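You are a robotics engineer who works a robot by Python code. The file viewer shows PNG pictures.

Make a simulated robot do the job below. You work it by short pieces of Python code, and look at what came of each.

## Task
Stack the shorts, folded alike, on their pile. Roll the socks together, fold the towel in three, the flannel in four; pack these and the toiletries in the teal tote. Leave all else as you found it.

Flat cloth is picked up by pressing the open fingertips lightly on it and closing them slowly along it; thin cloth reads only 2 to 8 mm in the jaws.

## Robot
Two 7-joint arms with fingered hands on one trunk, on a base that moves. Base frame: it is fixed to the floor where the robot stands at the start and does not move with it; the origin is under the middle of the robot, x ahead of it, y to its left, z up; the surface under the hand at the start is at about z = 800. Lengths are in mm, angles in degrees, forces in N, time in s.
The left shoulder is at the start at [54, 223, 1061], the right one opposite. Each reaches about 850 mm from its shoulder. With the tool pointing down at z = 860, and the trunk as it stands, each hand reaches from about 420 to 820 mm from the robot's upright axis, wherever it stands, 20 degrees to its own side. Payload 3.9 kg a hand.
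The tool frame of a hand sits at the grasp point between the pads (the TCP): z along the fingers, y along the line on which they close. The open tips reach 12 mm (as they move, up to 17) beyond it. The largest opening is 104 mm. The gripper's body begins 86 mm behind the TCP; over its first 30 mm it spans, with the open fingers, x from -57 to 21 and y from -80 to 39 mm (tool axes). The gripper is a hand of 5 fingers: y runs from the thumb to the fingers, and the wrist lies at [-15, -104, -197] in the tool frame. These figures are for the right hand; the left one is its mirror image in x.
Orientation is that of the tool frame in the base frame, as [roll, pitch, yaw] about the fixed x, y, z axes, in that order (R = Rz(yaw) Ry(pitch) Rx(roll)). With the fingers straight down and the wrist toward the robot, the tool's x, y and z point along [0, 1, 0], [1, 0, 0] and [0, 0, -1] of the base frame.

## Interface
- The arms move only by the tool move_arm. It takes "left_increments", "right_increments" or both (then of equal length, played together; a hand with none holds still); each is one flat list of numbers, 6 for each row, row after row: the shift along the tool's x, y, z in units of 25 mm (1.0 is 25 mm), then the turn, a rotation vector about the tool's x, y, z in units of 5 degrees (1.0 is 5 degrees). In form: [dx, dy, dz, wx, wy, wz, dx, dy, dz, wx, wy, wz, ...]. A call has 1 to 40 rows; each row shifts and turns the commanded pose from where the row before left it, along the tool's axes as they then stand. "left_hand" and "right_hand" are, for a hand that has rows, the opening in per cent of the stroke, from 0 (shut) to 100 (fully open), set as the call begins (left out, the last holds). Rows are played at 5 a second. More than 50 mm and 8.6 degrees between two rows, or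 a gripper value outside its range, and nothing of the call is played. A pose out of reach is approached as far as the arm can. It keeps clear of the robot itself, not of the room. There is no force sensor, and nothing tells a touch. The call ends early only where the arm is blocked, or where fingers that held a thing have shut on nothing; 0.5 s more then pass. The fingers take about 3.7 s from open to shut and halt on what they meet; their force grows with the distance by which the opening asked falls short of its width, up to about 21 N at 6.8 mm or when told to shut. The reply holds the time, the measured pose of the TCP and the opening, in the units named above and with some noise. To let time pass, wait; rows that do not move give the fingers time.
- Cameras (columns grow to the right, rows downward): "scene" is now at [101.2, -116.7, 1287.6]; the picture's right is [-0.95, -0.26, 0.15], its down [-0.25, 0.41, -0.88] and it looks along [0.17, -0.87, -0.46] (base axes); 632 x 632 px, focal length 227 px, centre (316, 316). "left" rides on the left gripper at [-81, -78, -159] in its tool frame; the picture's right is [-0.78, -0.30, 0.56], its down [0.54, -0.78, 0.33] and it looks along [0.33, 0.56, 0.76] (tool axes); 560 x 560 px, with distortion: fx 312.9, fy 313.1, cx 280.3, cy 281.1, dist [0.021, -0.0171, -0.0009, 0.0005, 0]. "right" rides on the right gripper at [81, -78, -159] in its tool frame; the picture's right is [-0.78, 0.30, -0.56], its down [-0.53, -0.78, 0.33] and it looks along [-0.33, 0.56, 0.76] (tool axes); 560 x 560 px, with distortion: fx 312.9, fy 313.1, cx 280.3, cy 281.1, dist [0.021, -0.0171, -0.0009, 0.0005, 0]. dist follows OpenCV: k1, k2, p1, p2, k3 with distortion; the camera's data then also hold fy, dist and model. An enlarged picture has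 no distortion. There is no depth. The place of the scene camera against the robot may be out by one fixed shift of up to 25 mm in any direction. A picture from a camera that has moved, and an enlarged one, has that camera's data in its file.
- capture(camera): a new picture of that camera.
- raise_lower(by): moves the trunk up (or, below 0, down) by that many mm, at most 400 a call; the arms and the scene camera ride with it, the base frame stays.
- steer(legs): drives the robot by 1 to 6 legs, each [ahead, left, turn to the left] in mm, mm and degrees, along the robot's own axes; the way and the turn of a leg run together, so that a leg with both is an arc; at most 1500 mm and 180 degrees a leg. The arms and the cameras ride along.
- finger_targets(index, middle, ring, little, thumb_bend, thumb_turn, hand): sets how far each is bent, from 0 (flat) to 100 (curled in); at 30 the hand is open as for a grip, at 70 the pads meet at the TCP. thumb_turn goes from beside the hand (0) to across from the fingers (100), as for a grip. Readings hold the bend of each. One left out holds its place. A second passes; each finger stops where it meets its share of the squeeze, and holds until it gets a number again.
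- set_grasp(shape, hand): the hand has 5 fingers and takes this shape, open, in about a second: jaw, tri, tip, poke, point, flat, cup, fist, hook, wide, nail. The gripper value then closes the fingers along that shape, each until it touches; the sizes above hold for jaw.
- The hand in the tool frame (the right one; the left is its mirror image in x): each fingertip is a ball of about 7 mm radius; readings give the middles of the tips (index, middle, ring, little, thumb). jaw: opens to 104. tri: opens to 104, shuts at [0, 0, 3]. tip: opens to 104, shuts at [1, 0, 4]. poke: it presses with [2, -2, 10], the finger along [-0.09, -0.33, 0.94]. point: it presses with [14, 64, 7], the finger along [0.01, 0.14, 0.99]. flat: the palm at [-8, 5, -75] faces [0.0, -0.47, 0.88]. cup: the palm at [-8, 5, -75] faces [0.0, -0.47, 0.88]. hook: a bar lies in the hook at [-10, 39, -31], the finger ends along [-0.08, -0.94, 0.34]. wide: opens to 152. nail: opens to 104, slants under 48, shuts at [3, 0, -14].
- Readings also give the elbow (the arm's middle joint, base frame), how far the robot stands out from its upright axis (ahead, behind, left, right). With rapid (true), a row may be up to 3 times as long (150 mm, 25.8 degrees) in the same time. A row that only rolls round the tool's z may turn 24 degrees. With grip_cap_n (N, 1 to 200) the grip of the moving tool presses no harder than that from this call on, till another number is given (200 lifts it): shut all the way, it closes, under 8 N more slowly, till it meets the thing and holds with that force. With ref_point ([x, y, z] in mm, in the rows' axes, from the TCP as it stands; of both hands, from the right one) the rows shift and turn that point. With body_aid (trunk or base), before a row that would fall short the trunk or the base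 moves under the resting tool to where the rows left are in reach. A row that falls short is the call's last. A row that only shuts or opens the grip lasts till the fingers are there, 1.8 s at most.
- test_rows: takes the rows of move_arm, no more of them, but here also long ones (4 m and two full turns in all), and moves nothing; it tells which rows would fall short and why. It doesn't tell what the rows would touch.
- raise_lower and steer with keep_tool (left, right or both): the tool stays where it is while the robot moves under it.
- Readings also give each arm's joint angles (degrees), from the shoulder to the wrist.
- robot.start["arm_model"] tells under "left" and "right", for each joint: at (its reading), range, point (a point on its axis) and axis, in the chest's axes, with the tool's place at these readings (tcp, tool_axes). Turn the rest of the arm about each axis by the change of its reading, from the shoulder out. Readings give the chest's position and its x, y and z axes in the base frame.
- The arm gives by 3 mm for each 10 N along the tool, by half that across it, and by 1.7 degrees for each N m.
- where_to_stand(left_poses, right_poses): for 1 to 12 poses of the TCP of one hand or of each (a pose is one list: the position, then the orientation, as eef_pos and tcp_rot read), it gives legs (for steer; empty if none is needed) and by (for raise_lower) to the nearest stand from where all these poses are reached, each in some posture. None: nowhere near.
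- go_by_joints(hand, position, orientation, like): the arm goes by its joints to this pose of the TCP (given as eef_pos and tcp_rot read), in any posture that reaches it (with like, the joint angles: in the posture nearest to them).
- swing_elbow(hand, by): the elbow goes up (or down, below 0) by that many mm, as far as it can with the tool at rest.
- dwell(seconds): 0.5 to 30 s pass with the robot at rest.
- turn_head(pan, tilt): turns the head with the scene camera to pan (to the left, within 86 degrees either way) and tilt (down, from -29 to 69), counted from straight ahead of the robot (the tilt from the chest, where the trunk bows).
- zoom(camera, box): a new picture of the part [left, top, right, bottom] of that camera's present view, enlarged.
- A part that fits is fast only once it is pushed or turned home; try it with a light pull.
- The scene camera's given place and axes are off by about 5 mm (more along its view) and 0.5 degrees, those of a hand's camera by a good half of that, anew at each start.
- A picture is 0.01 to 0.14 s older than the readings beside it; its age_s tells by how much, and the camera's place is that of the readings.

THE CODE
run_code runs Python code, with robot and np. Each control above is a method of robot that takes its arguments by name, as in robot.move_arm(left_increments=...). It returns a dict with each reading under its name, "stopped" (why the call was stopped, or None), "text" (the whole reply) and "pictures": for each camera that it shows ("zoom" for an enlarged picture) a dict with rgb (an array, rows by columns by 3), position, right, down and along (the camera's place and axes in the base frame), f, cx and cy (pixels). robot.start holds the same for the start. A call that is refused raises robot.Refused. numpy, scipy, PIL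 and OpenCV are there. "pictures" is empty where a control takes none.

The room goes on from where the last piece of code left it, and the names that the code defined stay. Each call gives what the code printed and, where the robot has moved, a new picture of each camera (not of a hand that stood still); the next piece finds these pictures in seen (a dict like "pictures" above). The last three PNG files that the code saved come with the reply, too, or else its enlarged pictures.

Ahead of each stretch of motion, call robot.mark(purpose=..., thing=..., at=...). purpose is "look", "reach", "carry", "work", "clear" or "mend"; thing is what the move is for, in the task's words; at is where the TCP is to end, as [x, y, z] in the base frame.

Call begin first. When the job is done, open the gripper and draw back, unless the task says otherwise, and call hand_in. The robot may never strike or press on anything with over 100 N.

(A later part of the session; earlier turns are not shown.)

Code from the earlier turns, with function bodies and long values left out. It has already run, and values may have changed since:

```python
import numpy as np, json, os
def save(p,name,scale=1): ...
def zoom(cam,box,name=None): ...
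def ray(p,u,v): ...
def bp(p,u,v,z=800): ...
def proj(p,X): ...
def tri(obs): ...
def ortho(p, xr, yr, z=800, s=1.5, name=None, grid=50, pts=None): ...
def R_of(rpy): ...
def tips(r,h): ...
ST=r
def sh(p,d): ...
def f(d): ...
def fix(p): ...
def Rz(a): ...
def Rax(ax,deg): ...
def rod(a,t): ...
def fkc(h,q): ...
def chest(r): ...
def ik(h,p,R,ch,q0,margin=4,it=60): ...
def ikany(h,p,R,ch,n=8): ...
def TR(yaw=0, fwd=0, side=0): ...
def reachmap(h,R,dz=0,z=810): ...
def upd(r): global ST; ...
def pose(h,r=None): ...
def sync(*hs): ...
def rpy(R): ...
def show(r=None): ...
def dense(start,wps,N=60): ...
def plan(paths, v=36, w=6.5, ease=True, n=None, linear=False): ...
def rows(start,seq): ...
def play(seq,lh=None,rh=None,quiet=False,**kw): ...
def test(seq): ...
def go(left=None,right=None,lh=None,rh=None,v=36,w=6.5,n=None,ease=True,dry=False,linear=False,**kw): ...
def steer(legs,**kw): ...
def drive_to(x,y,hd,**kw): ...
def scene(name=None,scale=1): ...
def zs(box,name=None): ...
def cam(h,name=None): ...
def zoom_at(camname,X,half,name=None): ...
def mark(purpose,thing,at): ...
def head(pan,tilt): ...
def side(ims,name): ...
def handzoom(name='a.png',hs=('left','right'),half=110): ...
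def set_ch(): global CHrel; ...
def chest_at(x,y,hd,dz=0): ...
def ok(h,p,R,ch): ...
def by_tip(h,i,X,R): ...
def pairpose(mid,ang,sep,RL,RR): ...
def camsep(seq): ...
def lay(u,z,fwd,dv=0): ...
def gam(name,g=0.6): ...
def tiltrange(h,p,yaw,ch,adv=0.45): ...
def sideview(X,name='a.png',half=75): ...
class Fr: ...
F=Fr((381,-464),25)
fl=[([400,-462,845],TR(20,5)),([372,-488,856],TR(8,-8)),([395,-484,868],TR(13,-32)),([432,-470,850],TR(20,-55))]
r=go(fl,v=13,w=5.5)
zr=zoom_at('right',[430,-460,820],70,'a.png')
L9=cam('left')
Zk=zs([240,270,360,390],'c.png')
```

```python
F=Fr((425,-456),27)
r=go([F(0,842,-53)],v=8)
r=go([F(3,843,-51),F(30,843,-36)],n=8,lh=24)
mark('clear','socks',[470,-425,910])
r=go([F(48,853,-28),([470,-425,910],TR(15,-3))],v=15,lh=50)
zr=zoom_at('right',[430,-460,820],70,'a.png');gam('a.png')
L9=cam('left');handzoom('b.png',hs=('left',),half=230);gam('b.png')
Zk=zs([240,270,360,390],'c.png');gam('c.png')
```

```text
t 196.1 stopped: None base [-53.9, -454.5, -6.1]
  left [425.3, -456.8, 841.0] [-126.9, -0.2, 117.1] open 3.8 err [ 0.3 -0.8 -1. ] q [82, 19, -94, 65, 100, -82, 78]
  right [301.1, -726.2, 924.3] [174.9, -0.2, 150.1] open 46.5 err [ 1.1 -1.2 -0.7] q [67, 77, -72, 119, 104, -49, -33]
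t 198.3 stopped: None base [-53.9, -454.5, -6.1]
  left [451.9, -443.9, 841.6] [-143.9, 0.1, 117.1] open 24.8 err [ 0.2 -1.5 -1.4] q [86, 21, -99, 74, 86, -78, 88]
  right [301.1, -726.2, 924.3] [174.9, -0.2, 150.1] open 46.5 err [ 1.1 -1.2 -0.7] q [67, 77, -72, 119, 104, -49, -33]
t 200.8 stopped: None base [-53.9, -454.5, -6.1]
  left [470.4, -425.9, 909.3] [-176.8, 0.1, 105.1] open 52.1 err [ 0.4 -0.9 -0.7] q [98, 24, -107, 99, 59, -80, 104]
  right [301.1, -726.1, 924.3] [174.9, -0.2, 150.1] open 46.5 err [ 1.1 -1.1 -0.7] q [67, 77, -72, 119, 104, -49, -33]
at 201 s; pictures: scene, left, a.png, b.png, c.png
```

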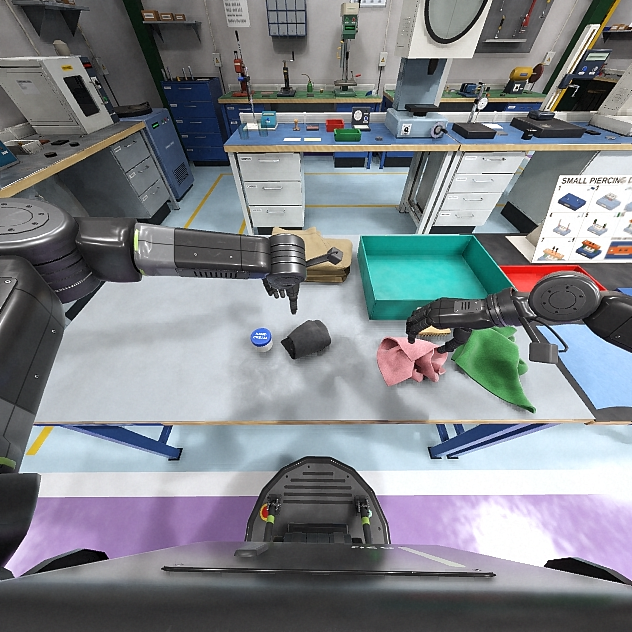

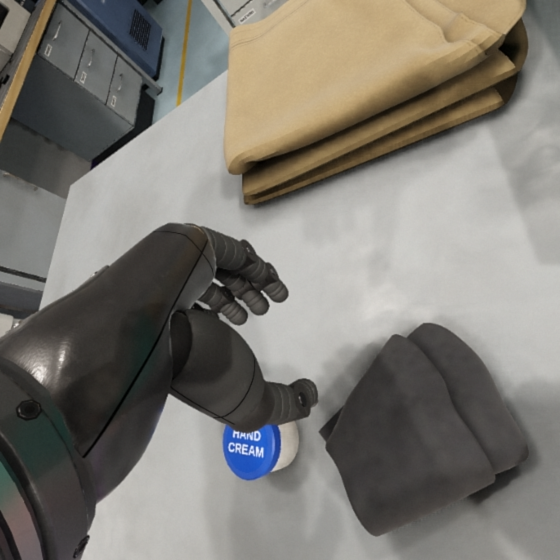

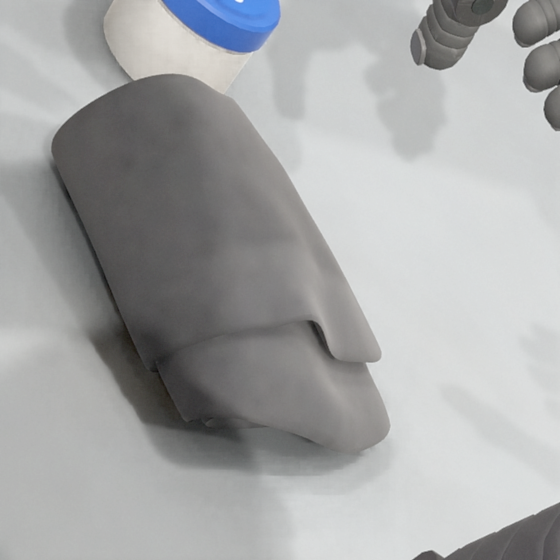

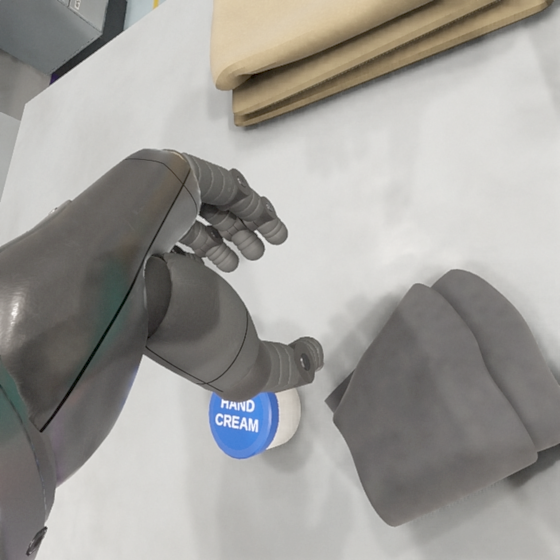

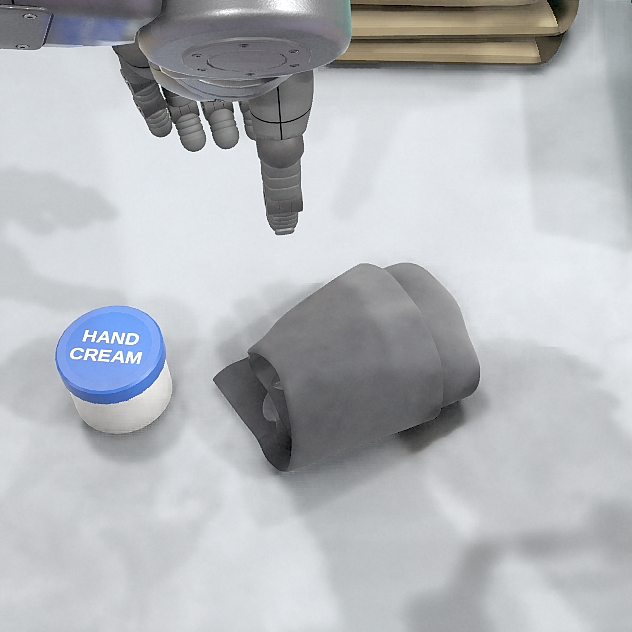

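```python
Rp=cam('right')
zp=zoom('right',[130,280,370,520],'a.png')
head(-35,50)
Pg=scene('b.png',2)
```

```text
at 202 s; pictures: scene, a.png, b.png
```

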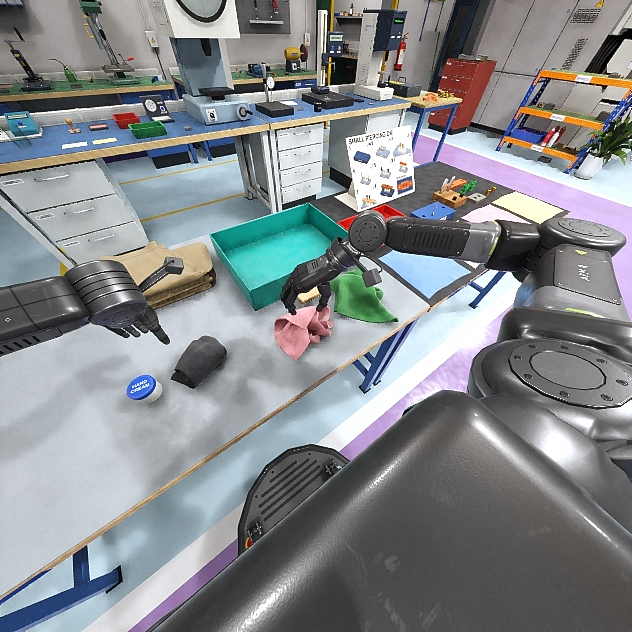

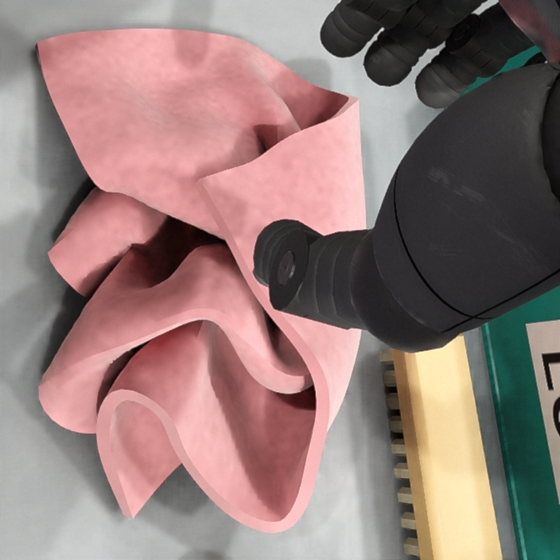

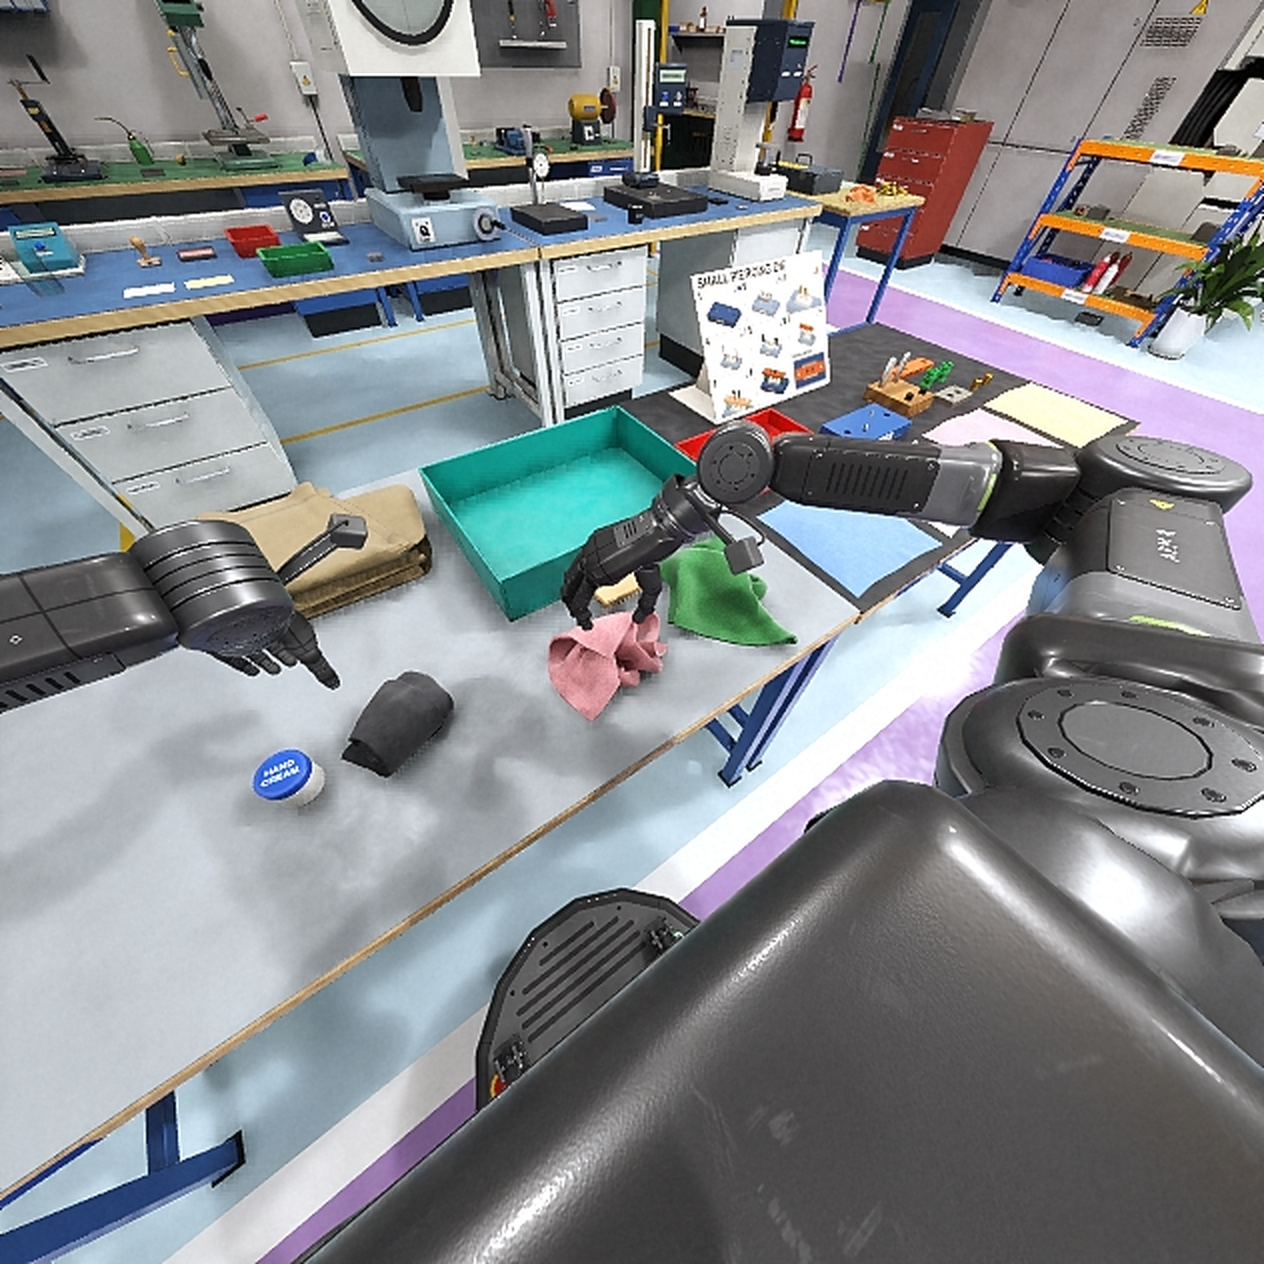

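```python
z1=zs([370,150,580,320],'a.png')
z2=zs([315,250,415,350],'b.png')
z3=zs([262,290,342,370],'c.png')
```

```text
at 202 s; pictures: a.png, b.png, c.png
```

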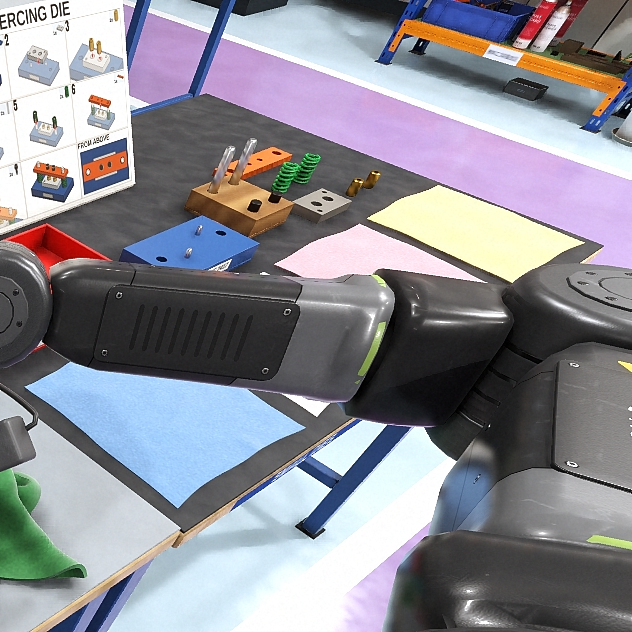

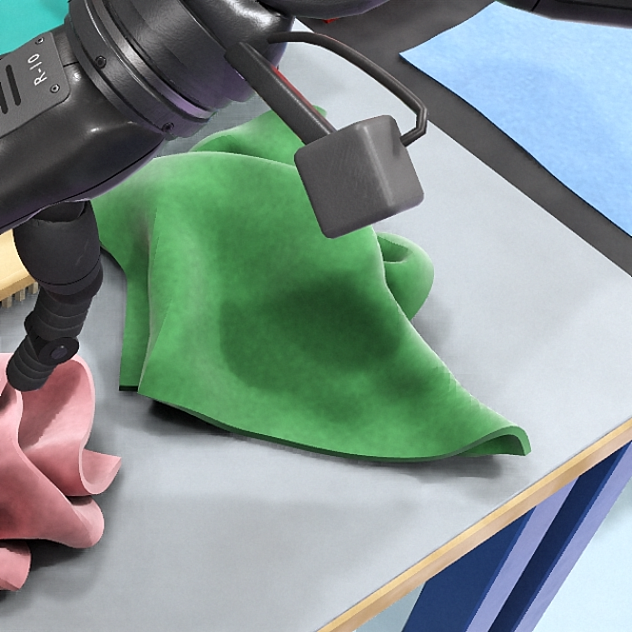

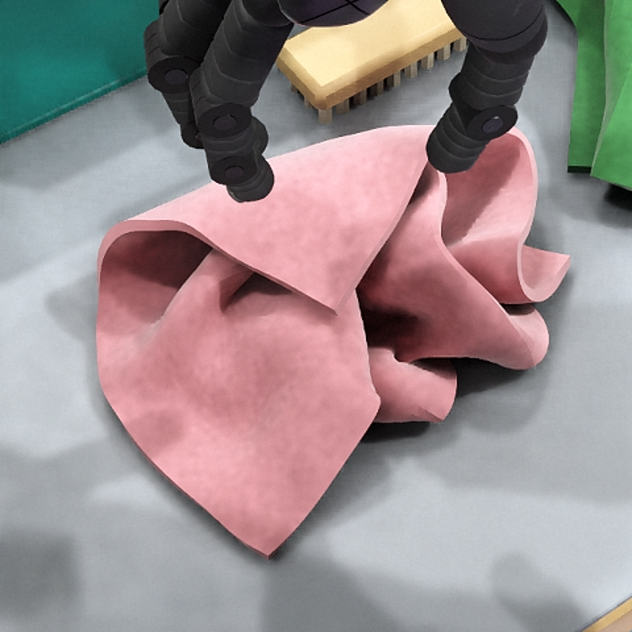

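```python
mark('reach','towel',[300,-640,960])
r=go([([350,-300,965],TR(-20,8))],[([290,-800,960],TR(30,8))],v=30,lh=40,rh=40)
r=drive_to(-130,-800,-6)
head(-10,56)
Pg=scene('a.png',2)
```

```text
t 204.7 stopped: None base [-53.9, -454.5, -6.1]
  left [349.5, -300.8, 965.0] [172.0, 0.0, 70.0] open 42.3 err [-0.5 -0.8  0. ] q [110, 67, -115, 142, 42, -61, 76]
  right [289.5, -800.5, 960.4] [172.1, -0.1, 120.0] open 42.7 err [-0.5 -0.5  0.4] q [66, 94, -71, 127, 90, -39, -4]
t 207.6 stopped: None base [-127.5, -798.1, -5.4]
  left [274.2, -644.8, 964.6] [172.0, 0.0, 70.8] open 42.3 err [0. 0. 0.] q [110, 67, -115, 142, 42, -61, 76]
  right [220.0, -1144.8, 960.0] [172.1, -0.1, 120.7] open 42.7 err [0. 0. 0.] q [66, 94, -71, 127, 90, -39, -4]
at 209 s; pictures: scene, right, left, a.png
```

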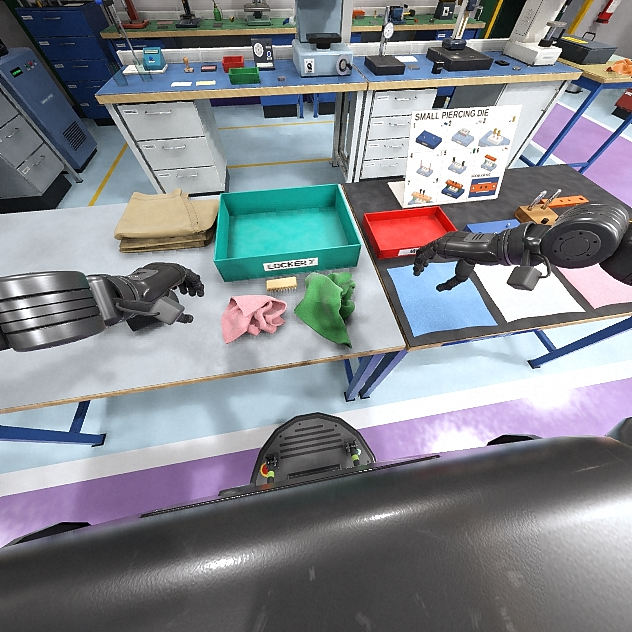

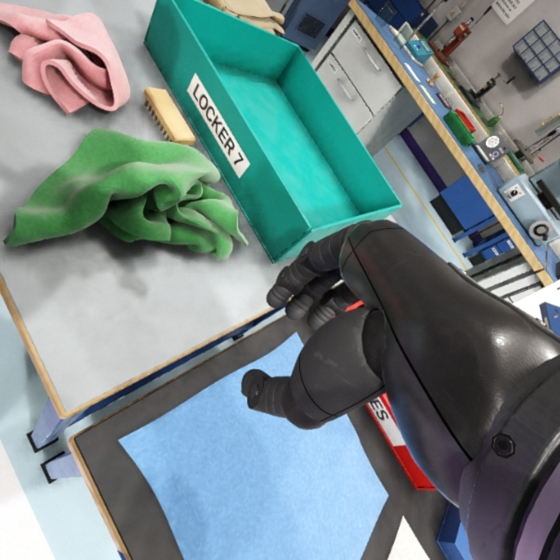

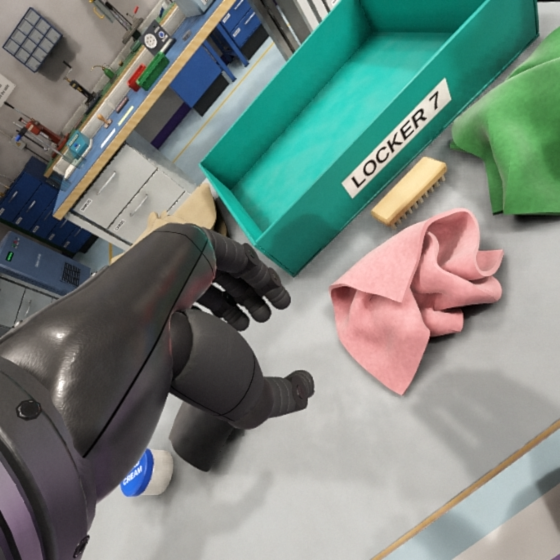

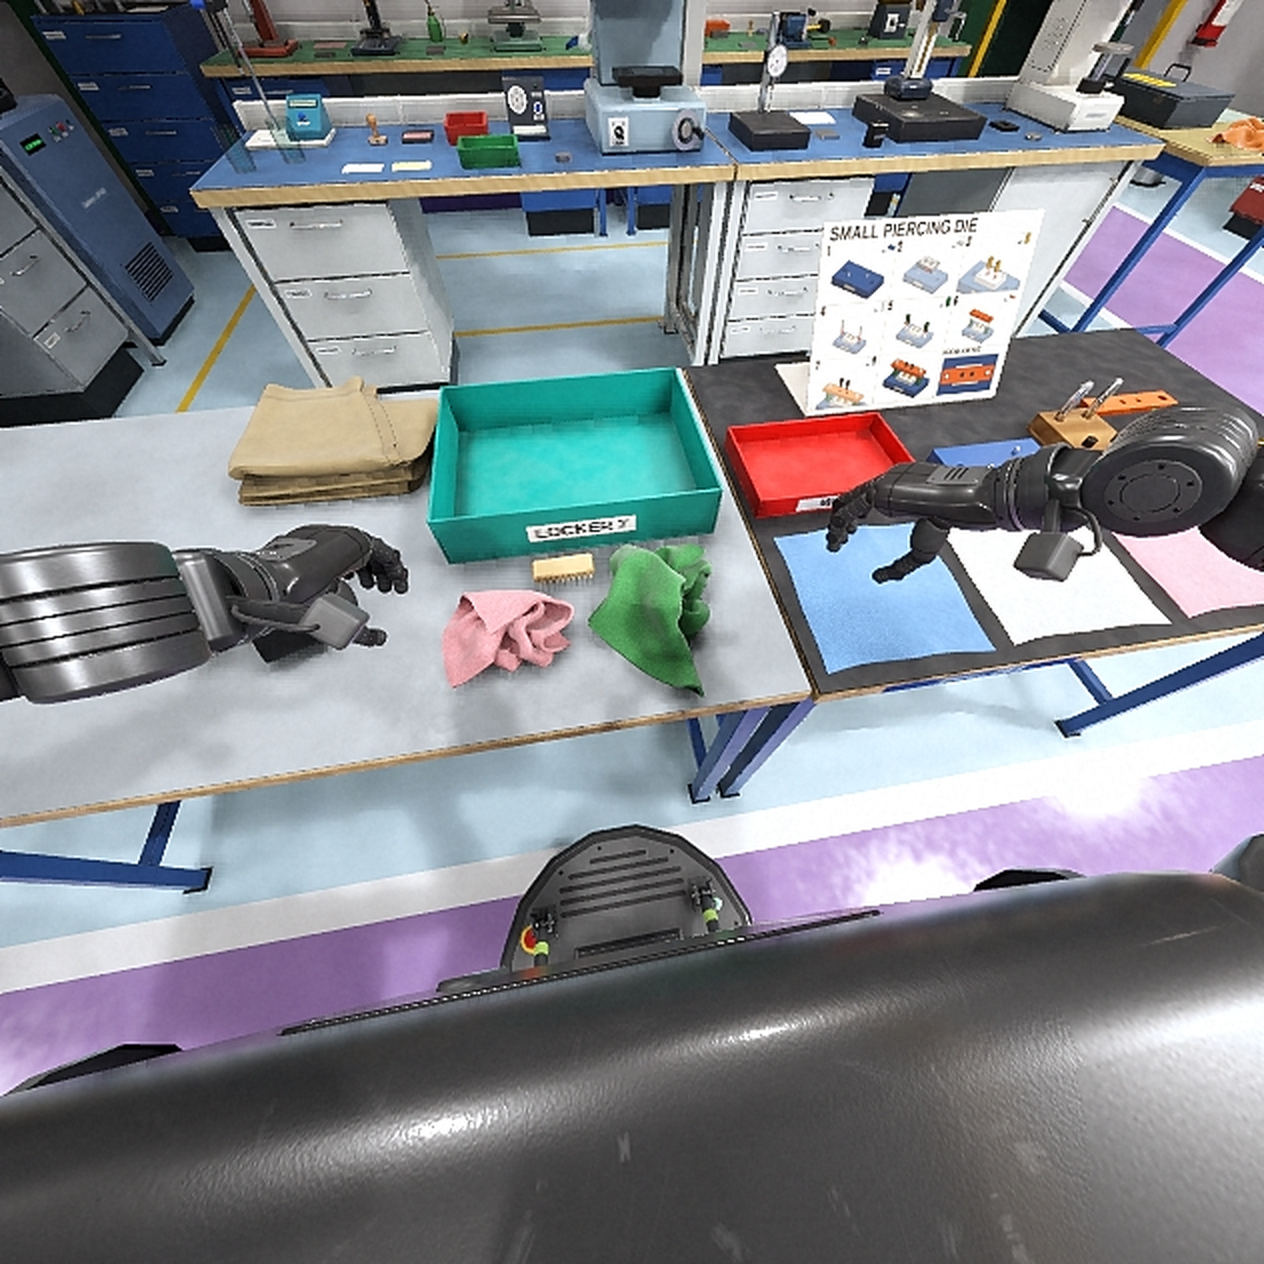

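```python
g1=zs([282,262,372,352],'a.png')
g2=zoom('right',[0,70,260,330],'b.png')
g3=zoom('left',[360,20,560,220],'c.png')
```

```text
at 209 s; pictures: a.png, b.png, c.png
```

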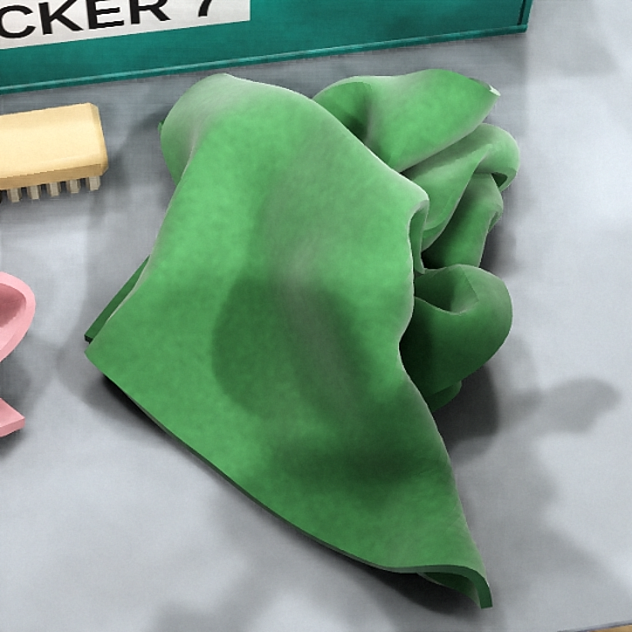

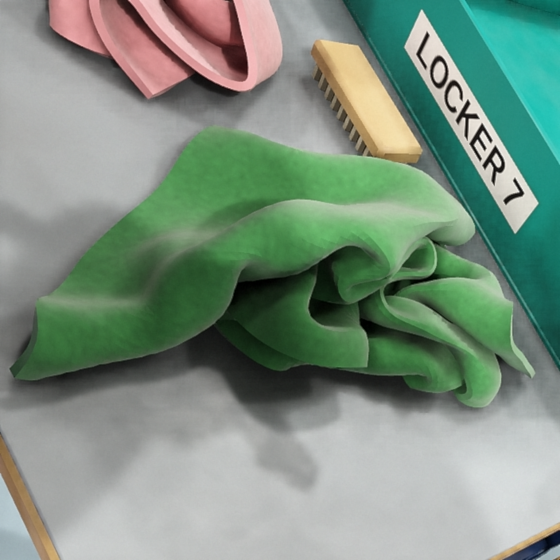

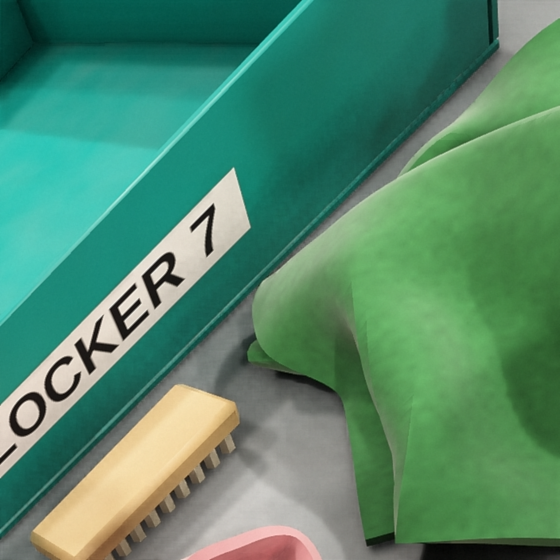

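```python
print('A',tri([(g1,487,606),(g2,13,374),(z2,527,453)]))
print('A arch',tri([(g1,470,568),(g2,38,300),(z2,505,428)]))
print('B',tri([(g1,85,337),(g3,365,540),(z2,119,386)]))
print('Z fold',tri([(g1,86,352),(g3,395,543),(z2,139,394),(g2,205,130)]))
print('C',tri([(g1,498,91),(g2,533,376)]))
print('edge mid',tri([(g1,400,345),(g2,232,290)]))
print('brush',tri([(g1,93,104),(g3,180,386)]),tri([(g1,106,167),(g3,238,405),(g2,383,157)]))
ortho(g1,(120,480),(-1100,-780),z=815,s=2.6,name='a.png',grid=20)
zt=zs([205,175,375,345],'b.png')
```

```text
A (array([ 164. , -960.8,  809.6]), array([2.8, 2.6, 1.4]))
A arch (array([ 173.9, -949.1,  832.8]), array([6. , 3.1, 4.5]))
B (array([ 323.3, -850. ,  796.8]), array([0.9, 0.9, 1.1]))
Z fold (array([ 302.7, -844.5,  812.5]), array([4.8, 2.6, 2.6, 8.2]))
C (array([  381.4, -1043.5,   827.1]), array([1., 1.]))
edge mid (array([ 250.6, -957.4,  841.1]), array([9.2, 9.2]))
brush (array([ 427.1, -877.9,  815.2]), array([0.6, 0.6])) (array([ 389.2, -873.7,  819.9]), array([1.3, 1.7, 1.5]))
at 209 s; pictures: a.png, b.png
```

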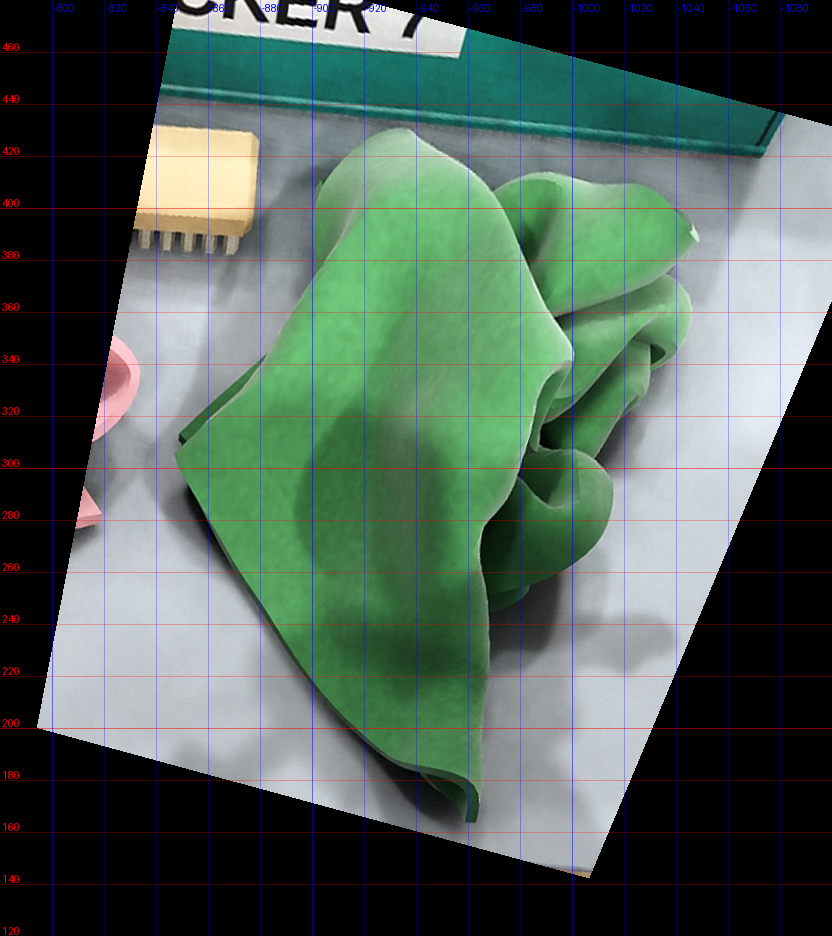

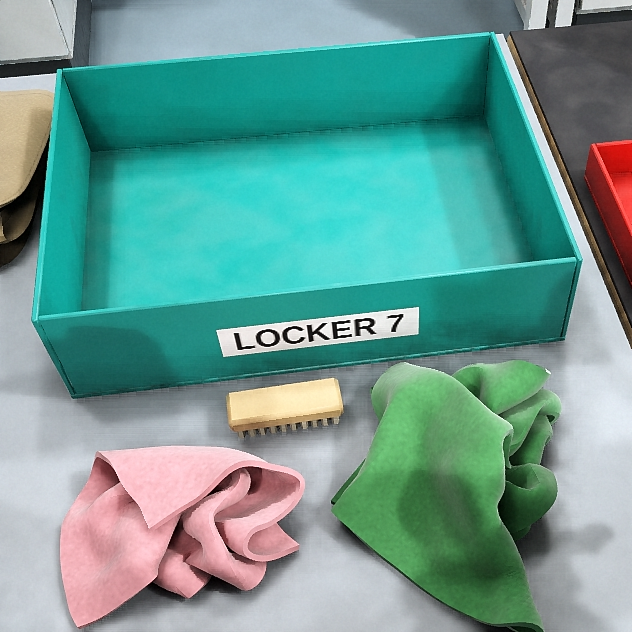

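```python
FA=Fr((176,-949),15)
pr=[([185,-1030,915],TR(22,25)),FA(-18,850,45),FA(-8,828,45),FA(22,828,45)]
t=go(right=pr,dry=True)
set_ch()
print(robot.where_to_stand(right_poses=[list(p)+list(rpy(R)) for p,R in pr],left_poses=[[325,-875,813]+list(rpy(TR(-80))),[325,-875,813]+list(rpy(TR(-45)))])['text'])
```

```text
TEST 10 right hand would fall short: row 4, 5, 6, 7 (row 4: joint 4 at its end (1 is at the shoulder); short by 24.0 mm and 4.0 degrees; another posture of the arm reaches the last pose; with body_aid the robot looks for a place from which the rows are in reach)
right fingertips at the last pose, as now bent (base frame): [[218.0, -931.0, 845.0], [222.0, -948.0, 845.0], [224.0, -964.0, 848.0], [221.0, -981.0, 858.0], [180.0, -948.0, 805.0]]
legs: [[0.0, 75.0, 0.0]]
by: 0.0
at 209 s; pictures: scene
```

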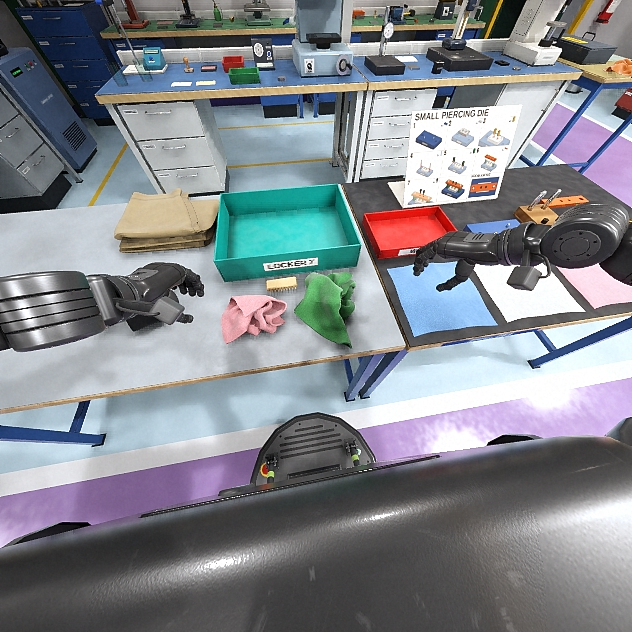

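```python
mark('reach','towel',FA(22,828,45)[0])
r=drive_to(-255,-790,-6)
pr=[([130,-1030,910],TR(22,25)),FA(-30,850,45),FA(-18,832,45)]
t=go(right=pr+[FA(22,828,45)],dry=True)
if 'every row' in t['text']:
    r=go(right=pr,rh=28,v=24)
    print(tips(r,'right').round(1))
    a1=zoom_at('right',[185,-948,820],70,'a.png')
    a2=zoom_at('scene',[185,-948,820],30,'b.png')
    a3=zoom_at('left',[185,-948,820],50,'c.png')
```

```text
t 210.8 stopped: None base [-258.0, -788.2, -6.0]
  left [145.5, -638.6, 965.0] [171.9, 0.0, 70.4] open 42.3 err [0. 0. 0.] q [110, 67, -115, 142, 42, -61, 76]
  right [88.4, -1138.2, 960.8] [172.1, 0.0, 120.4] open 42.7 err [0. 0. 0.] q [66, 94, -71, 127, 90, -39, -4]
TEST 10 every row is in reach
right fingertips at the last pose, as now bent (base frame): [[218.0, -932.0, 844.0], [223.0, -948.0, 844.0], [225.0, -964.0, 848.0], [222.0, -981.0, 858.0], [180.0, -948.0, 805.0]]
t 213.8 stopped: None base [-258.0, -788.2, -6.0]
  left [146.8, -638.0, 964.2] [172.0, 0.1, 70.5] open 42.3 err [ 1.3  0.6 -0.8] q [110, 67, -115, 142, 42, -61, 76]
  right [159.5, -953.1, 831.2] [135.1, 0.0, 104.8] open 28.0 err [ 0.9  0.6 -0.8] q [23, 53, -69, 121, -52, -45, 98]
[[ 175.  -943.4  843.8]
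 [ 179.9 -958.9  843.8]
 [ 181.2 -975.5  847.2]
 [ 179.1 -991.8  855.9]
 [ 146.5 -957.   813.5]]
at 214 s; pictures: scene, right, left, a.png, b.png, c.png
```

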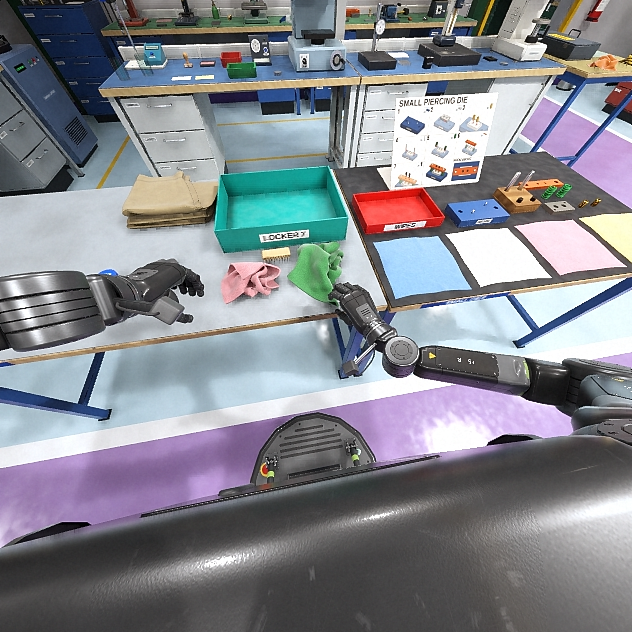

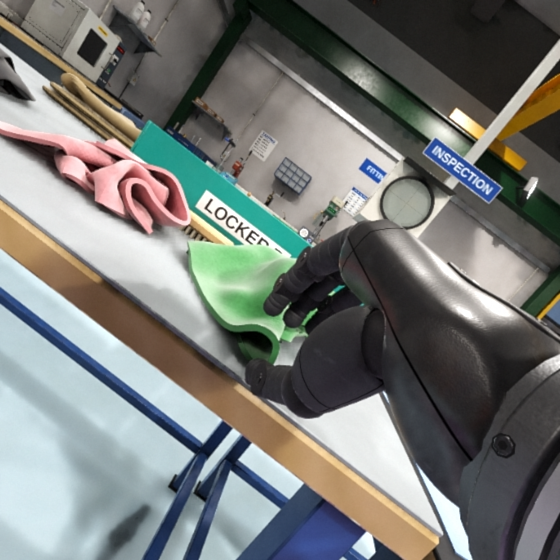

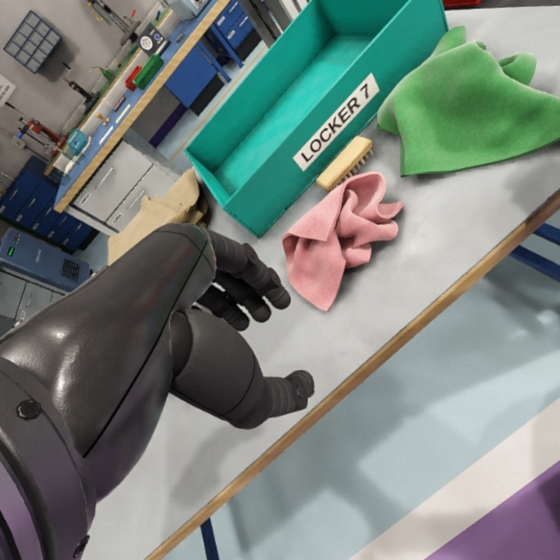

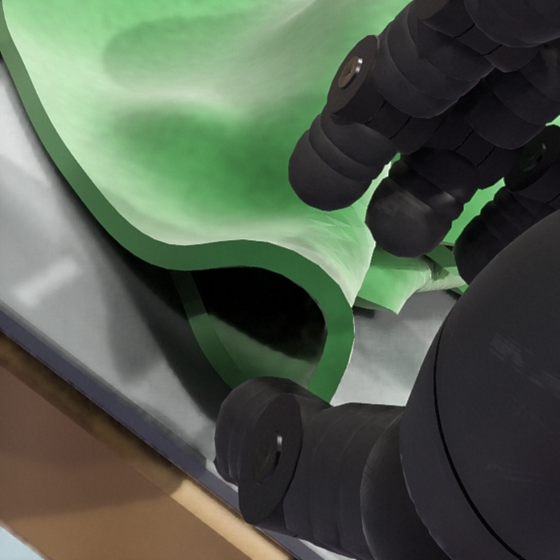

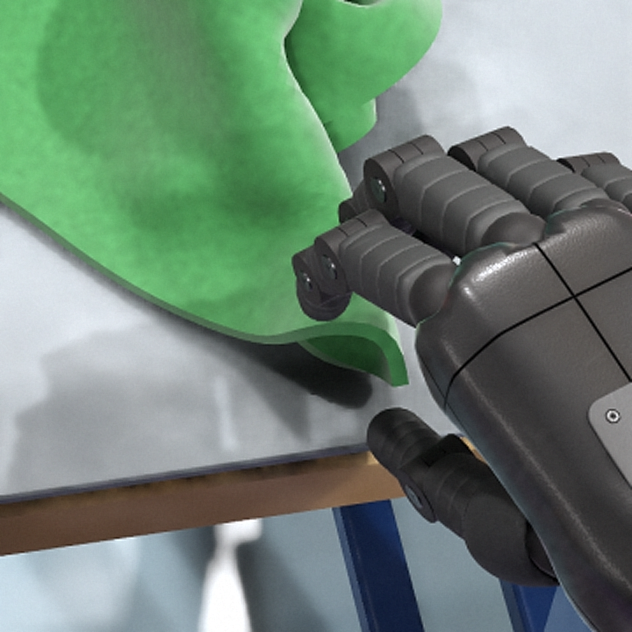

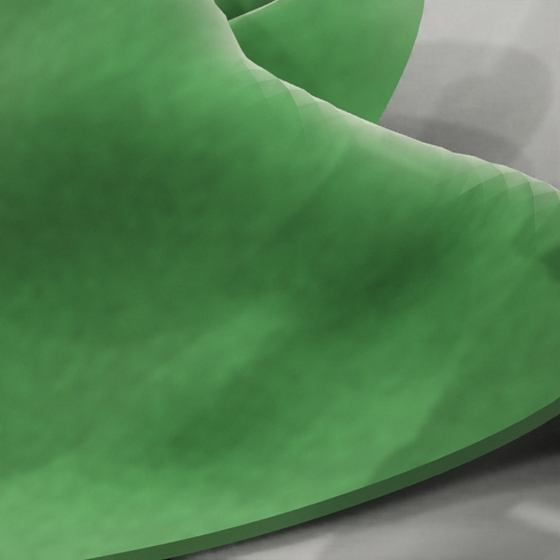

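```python
print('top edge',tri([(a1,270,255),(a2,345,329)]),'right',tri([(a1,340,320),(a2,391,347)]),'dip',tri([(a1,170,255),(a2,270,340)]))
print('thumb',proj(a1,tips(ST,'right')[4]),proj(a2,tips(ST,'right')[4]),proj(a1,tips(ST,'right')[0]),proj(a2,tips(ST,'right')[0]))
print('tip',bp(a2,400,385,802).round(1),'under edge',bp(a1,190,300,803).round(),bp(a1,222,380,803).round())
```

```text
top edge (array([ 175. , -946.3,  826.8]), array([4., 4.])) right (array([ 166.8, -958.4,  827. ]), array([1.7, 1.7])) dip (array([ 186.6, -932. ,  812.1]), array([2.2, 2.2]))
thumb [282.41844171 440.884826  ] [400.07614973 441.25020757] [340.4687814 174.8615075] [324.0236062  297.53898069]
tip [ 170.3 -966.1  802. ] under edge [ 197. -938.  803.] [ 176. -949.  803.]
at 214 s; pictures: none, as the robot has not moved
```

```python
RA=TR(12,45)
r=go(right=[([176,-947,831.5],RA),([203,-946,831.5],RA)],v=9)
r=go(right=[([203,-946,831],RA)],n=5,rh=0)
print(r['right_fingertips'],r['right_bend'])
a1=zoom_at('right',[200,-948,825],70,'a.png')
mark('work','towel',[170,-1000,930])
r=go(right=[([195,-955,870],TR(15,40)),([175,-1000,935],TR(25,30))],v=16)
g1=zoom_at('scene',[300,-920,820],60,'b.png')
g3=zoom_at('left',[300,-880,810],110,'c.png')
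```

```text
t 215.6 stopped: None base [-258.0, -788.2, -6.0]
  left [147.0, -638.0, 964.1] [172.0, 0.1, 70.4] open 42.3 err [ 1.5  0.6 -0.9] q [110, 67, -115, 142, 42, -61, 76]
  right [204.5, -945.0, 831.4] [135.1, 0.0, 102.2] open 28.0 err [ 1.5  1.  -0.1] q [29, 47, -69, 115, -46, -45, 94]
t 219.3 stopped: None base [-258.0, -788.2, -6.0]
  left [147.1, -638.0, 964.1] [172.0, 0.1, 70.5] open 42.3 err [ 1.6  0.6 -0.9] q [110, 67, -115, 142, 42, -61, 76]
  right [204.5, -945.8, 830.4] [135.1, 0.0, 102.3] open 0.0 err [ 1.5  0.2 -0.6] q [28, 47, -69, 115, -47, -45, 95]
[[4.7, 5.1, 5.3], [-12.4, 6.2, 5.1], [-27.2, 0.2, -0.6], [-42.8, 1.8, -12.1], [-0.2, -10.4, 4.8]] [67.0, 69.0, 72.0, 72.0, 70.0, 100.0]
t 221.8 stopped: None base [-258.0, -788.2, -6.0]
  left [147.1, -638.4, 964.1] [172.0, 0.0, 70.5] open 42.3 err [ 1.6  0.2 -0.9] q [110, 67, -115, 142, 42, -61, 76]
  right [176.1, -999.9, 934.4] [150.1, -0.3, 115.1] open 0.0 err [ 1.1  0.1 -0.6] q [58, 70, -77, 130, 12, -32, 65]
at 222 s; pictures: scene, right, a.png, b.png, c.png
```

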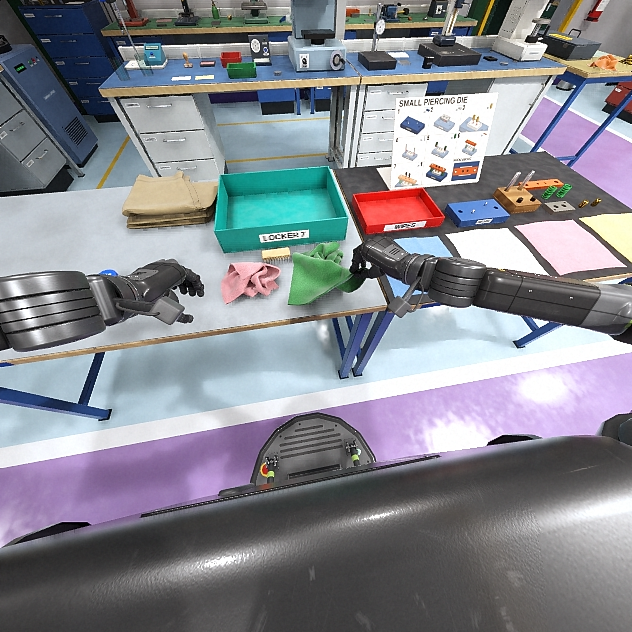

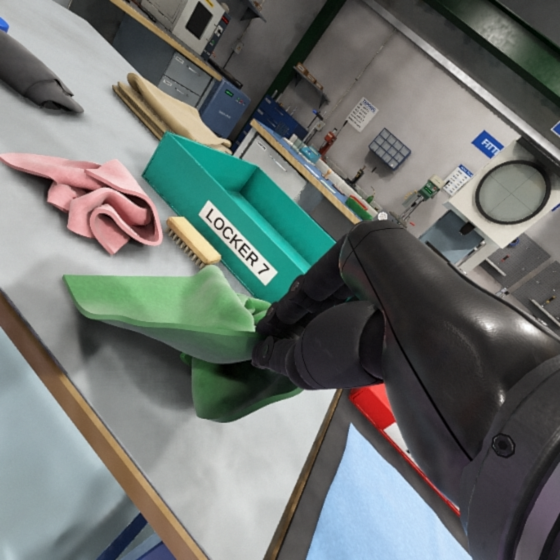

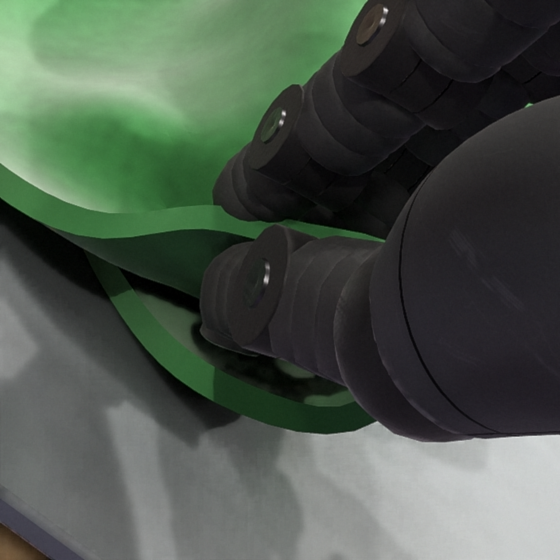

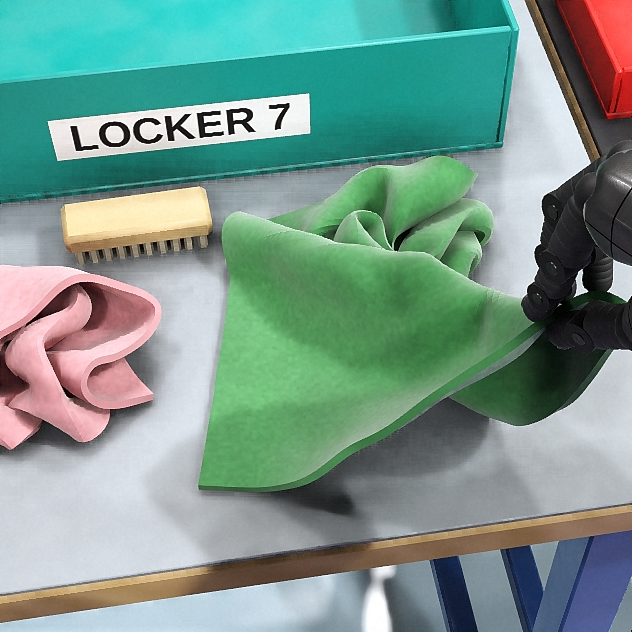

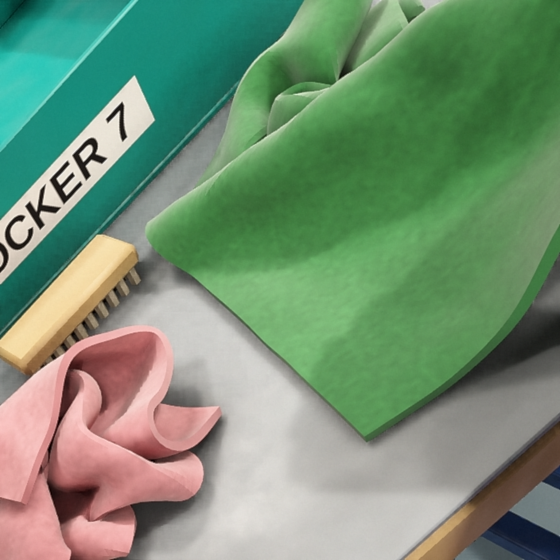

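```python
Rr=cam('right')
print('B',tri([(g1,199,487),(g3,367,437),(Rr,64,276)]))
def curve3(pa,ca,pb,cb):
    cb=np.array(cb,float);D=np.concatenate([np.linspace(cb[i],cb[i+1],20) for i in range(len(cb)-1)])
    out=[]
    for u,v in ca:
        c=[tri([(pa,u,v),(pb,a,b)]) for a,b in D]
        out.append(min(c,key=lambda t:t[1].max()))
    return out
for o in curve3(g1,[(240,488),(285,486),(330,466),(380,435),(430,398)],Rr,[(64,276),(78,310),(95,318),(140,324),(200,328),(250,333)]): print(o)
for o in curve3(g1,[(240,488),(285,486),(330,466),(380,435)],g3,[(367,437),(420,410),(470,372),(510,330),(540,285),(558,250)]): print(o)
print('side edge',bp(g1,228,290,803).round(),bp(g3,190,272,803).round())
```

```text
B (array([ 212.5, -829. ,  804.3]), array([2.1, 1.1, 1.2]))
(array([ 233.1, -855.2,  767. ]), array([0., 0.]))
(array([ 201.1, -875.4,  805.7]), array([0.1, 0.1]))
(array([ 190.4, -897.6,  830.5]), array([0., 0.]))
(array([ 184.6, -922.1,  856.2]), array([0.3, 0.3]))
(array([ 180.4, -945.2,  882.3]), array([0.1, 0.1]))
(array([ 160.7, -846. ,  871.9]), array([0., 0.]))
(array([ 182.6, -871.8,  833. ]), array([0., 0.]))
(array([ 187. , -896.7,  835.4]), array([0., 0.]))
(array([ 215.6, -933.3,  801.9]), array([6.3, 6.3]))
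side edge [ 351. -878.  803.] [ 362. -878.  803.]
at 222 s; pictures: none, as the robot has not moved
```

```python
RB=TR(-17,45)
th55=np.array([-0.3,-35.5,2.7])
def thp(X,R,t=th55): return (np.array(X,float)-R@t,R)
pl=[([165,-780,915],TR(-19,28)),thp([150,-885,826],RB),thp([168,-895,812.5],RB),thp([206,-903,812],RB)]
pl2=[thp([216,-880,811.5],RB),thp([222,-859,811.5],RB)]
t=go(left=pl+pl2,dry=True)
if 'every row' in t['text']:
    mark('reach','towel',pl2[-1][0])
    r=go(left=pl,lh=53,v=20)
    print(tips(r,'left').round(1))
    a1=zoom_at('left',[205,-885,820],130,'a.png')
    a2=zoom_at('scene',[205,-885,820],40,'b.png')
```

```text
TEST 13 every row is in reach
left fingertips at the last pose, as now bent (base frame): [[265.0, -878.0, 855.0], [269.0, -862.0, 854.0], [274.0, -845.0, 858.0], [271.0, -828.0, 868.0], [228.0, -860.0, 815.0]]
t 226.9 stopped: None base [-258.0, -788.2, -6.0]
  left [229.2, -909.4, 838.5] [135.4, 0.1, 73.1] open 54.2 err [ 0.9  0.1 -0.5] q [67, 11, -112, 98, -24, -84, 110]
  right [176.6, -1000.9, 934.3] [150.1, -0.3, 115.0] open 0.0 err [ 1.6 -0.9 -0.7] q [58, 70, -76, 130, 12, -32, 65]
[[ 253.2 -923.   859.5]
 [ 257.7 -906.2  859.4]
 [ 261.1 -890.1  861.8]
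 [ 258.6 -872.9  872.6]
 [ 206.9 -902.5  810.5]]
at 227 s; pictures: scene, left, a.png, b.png
```

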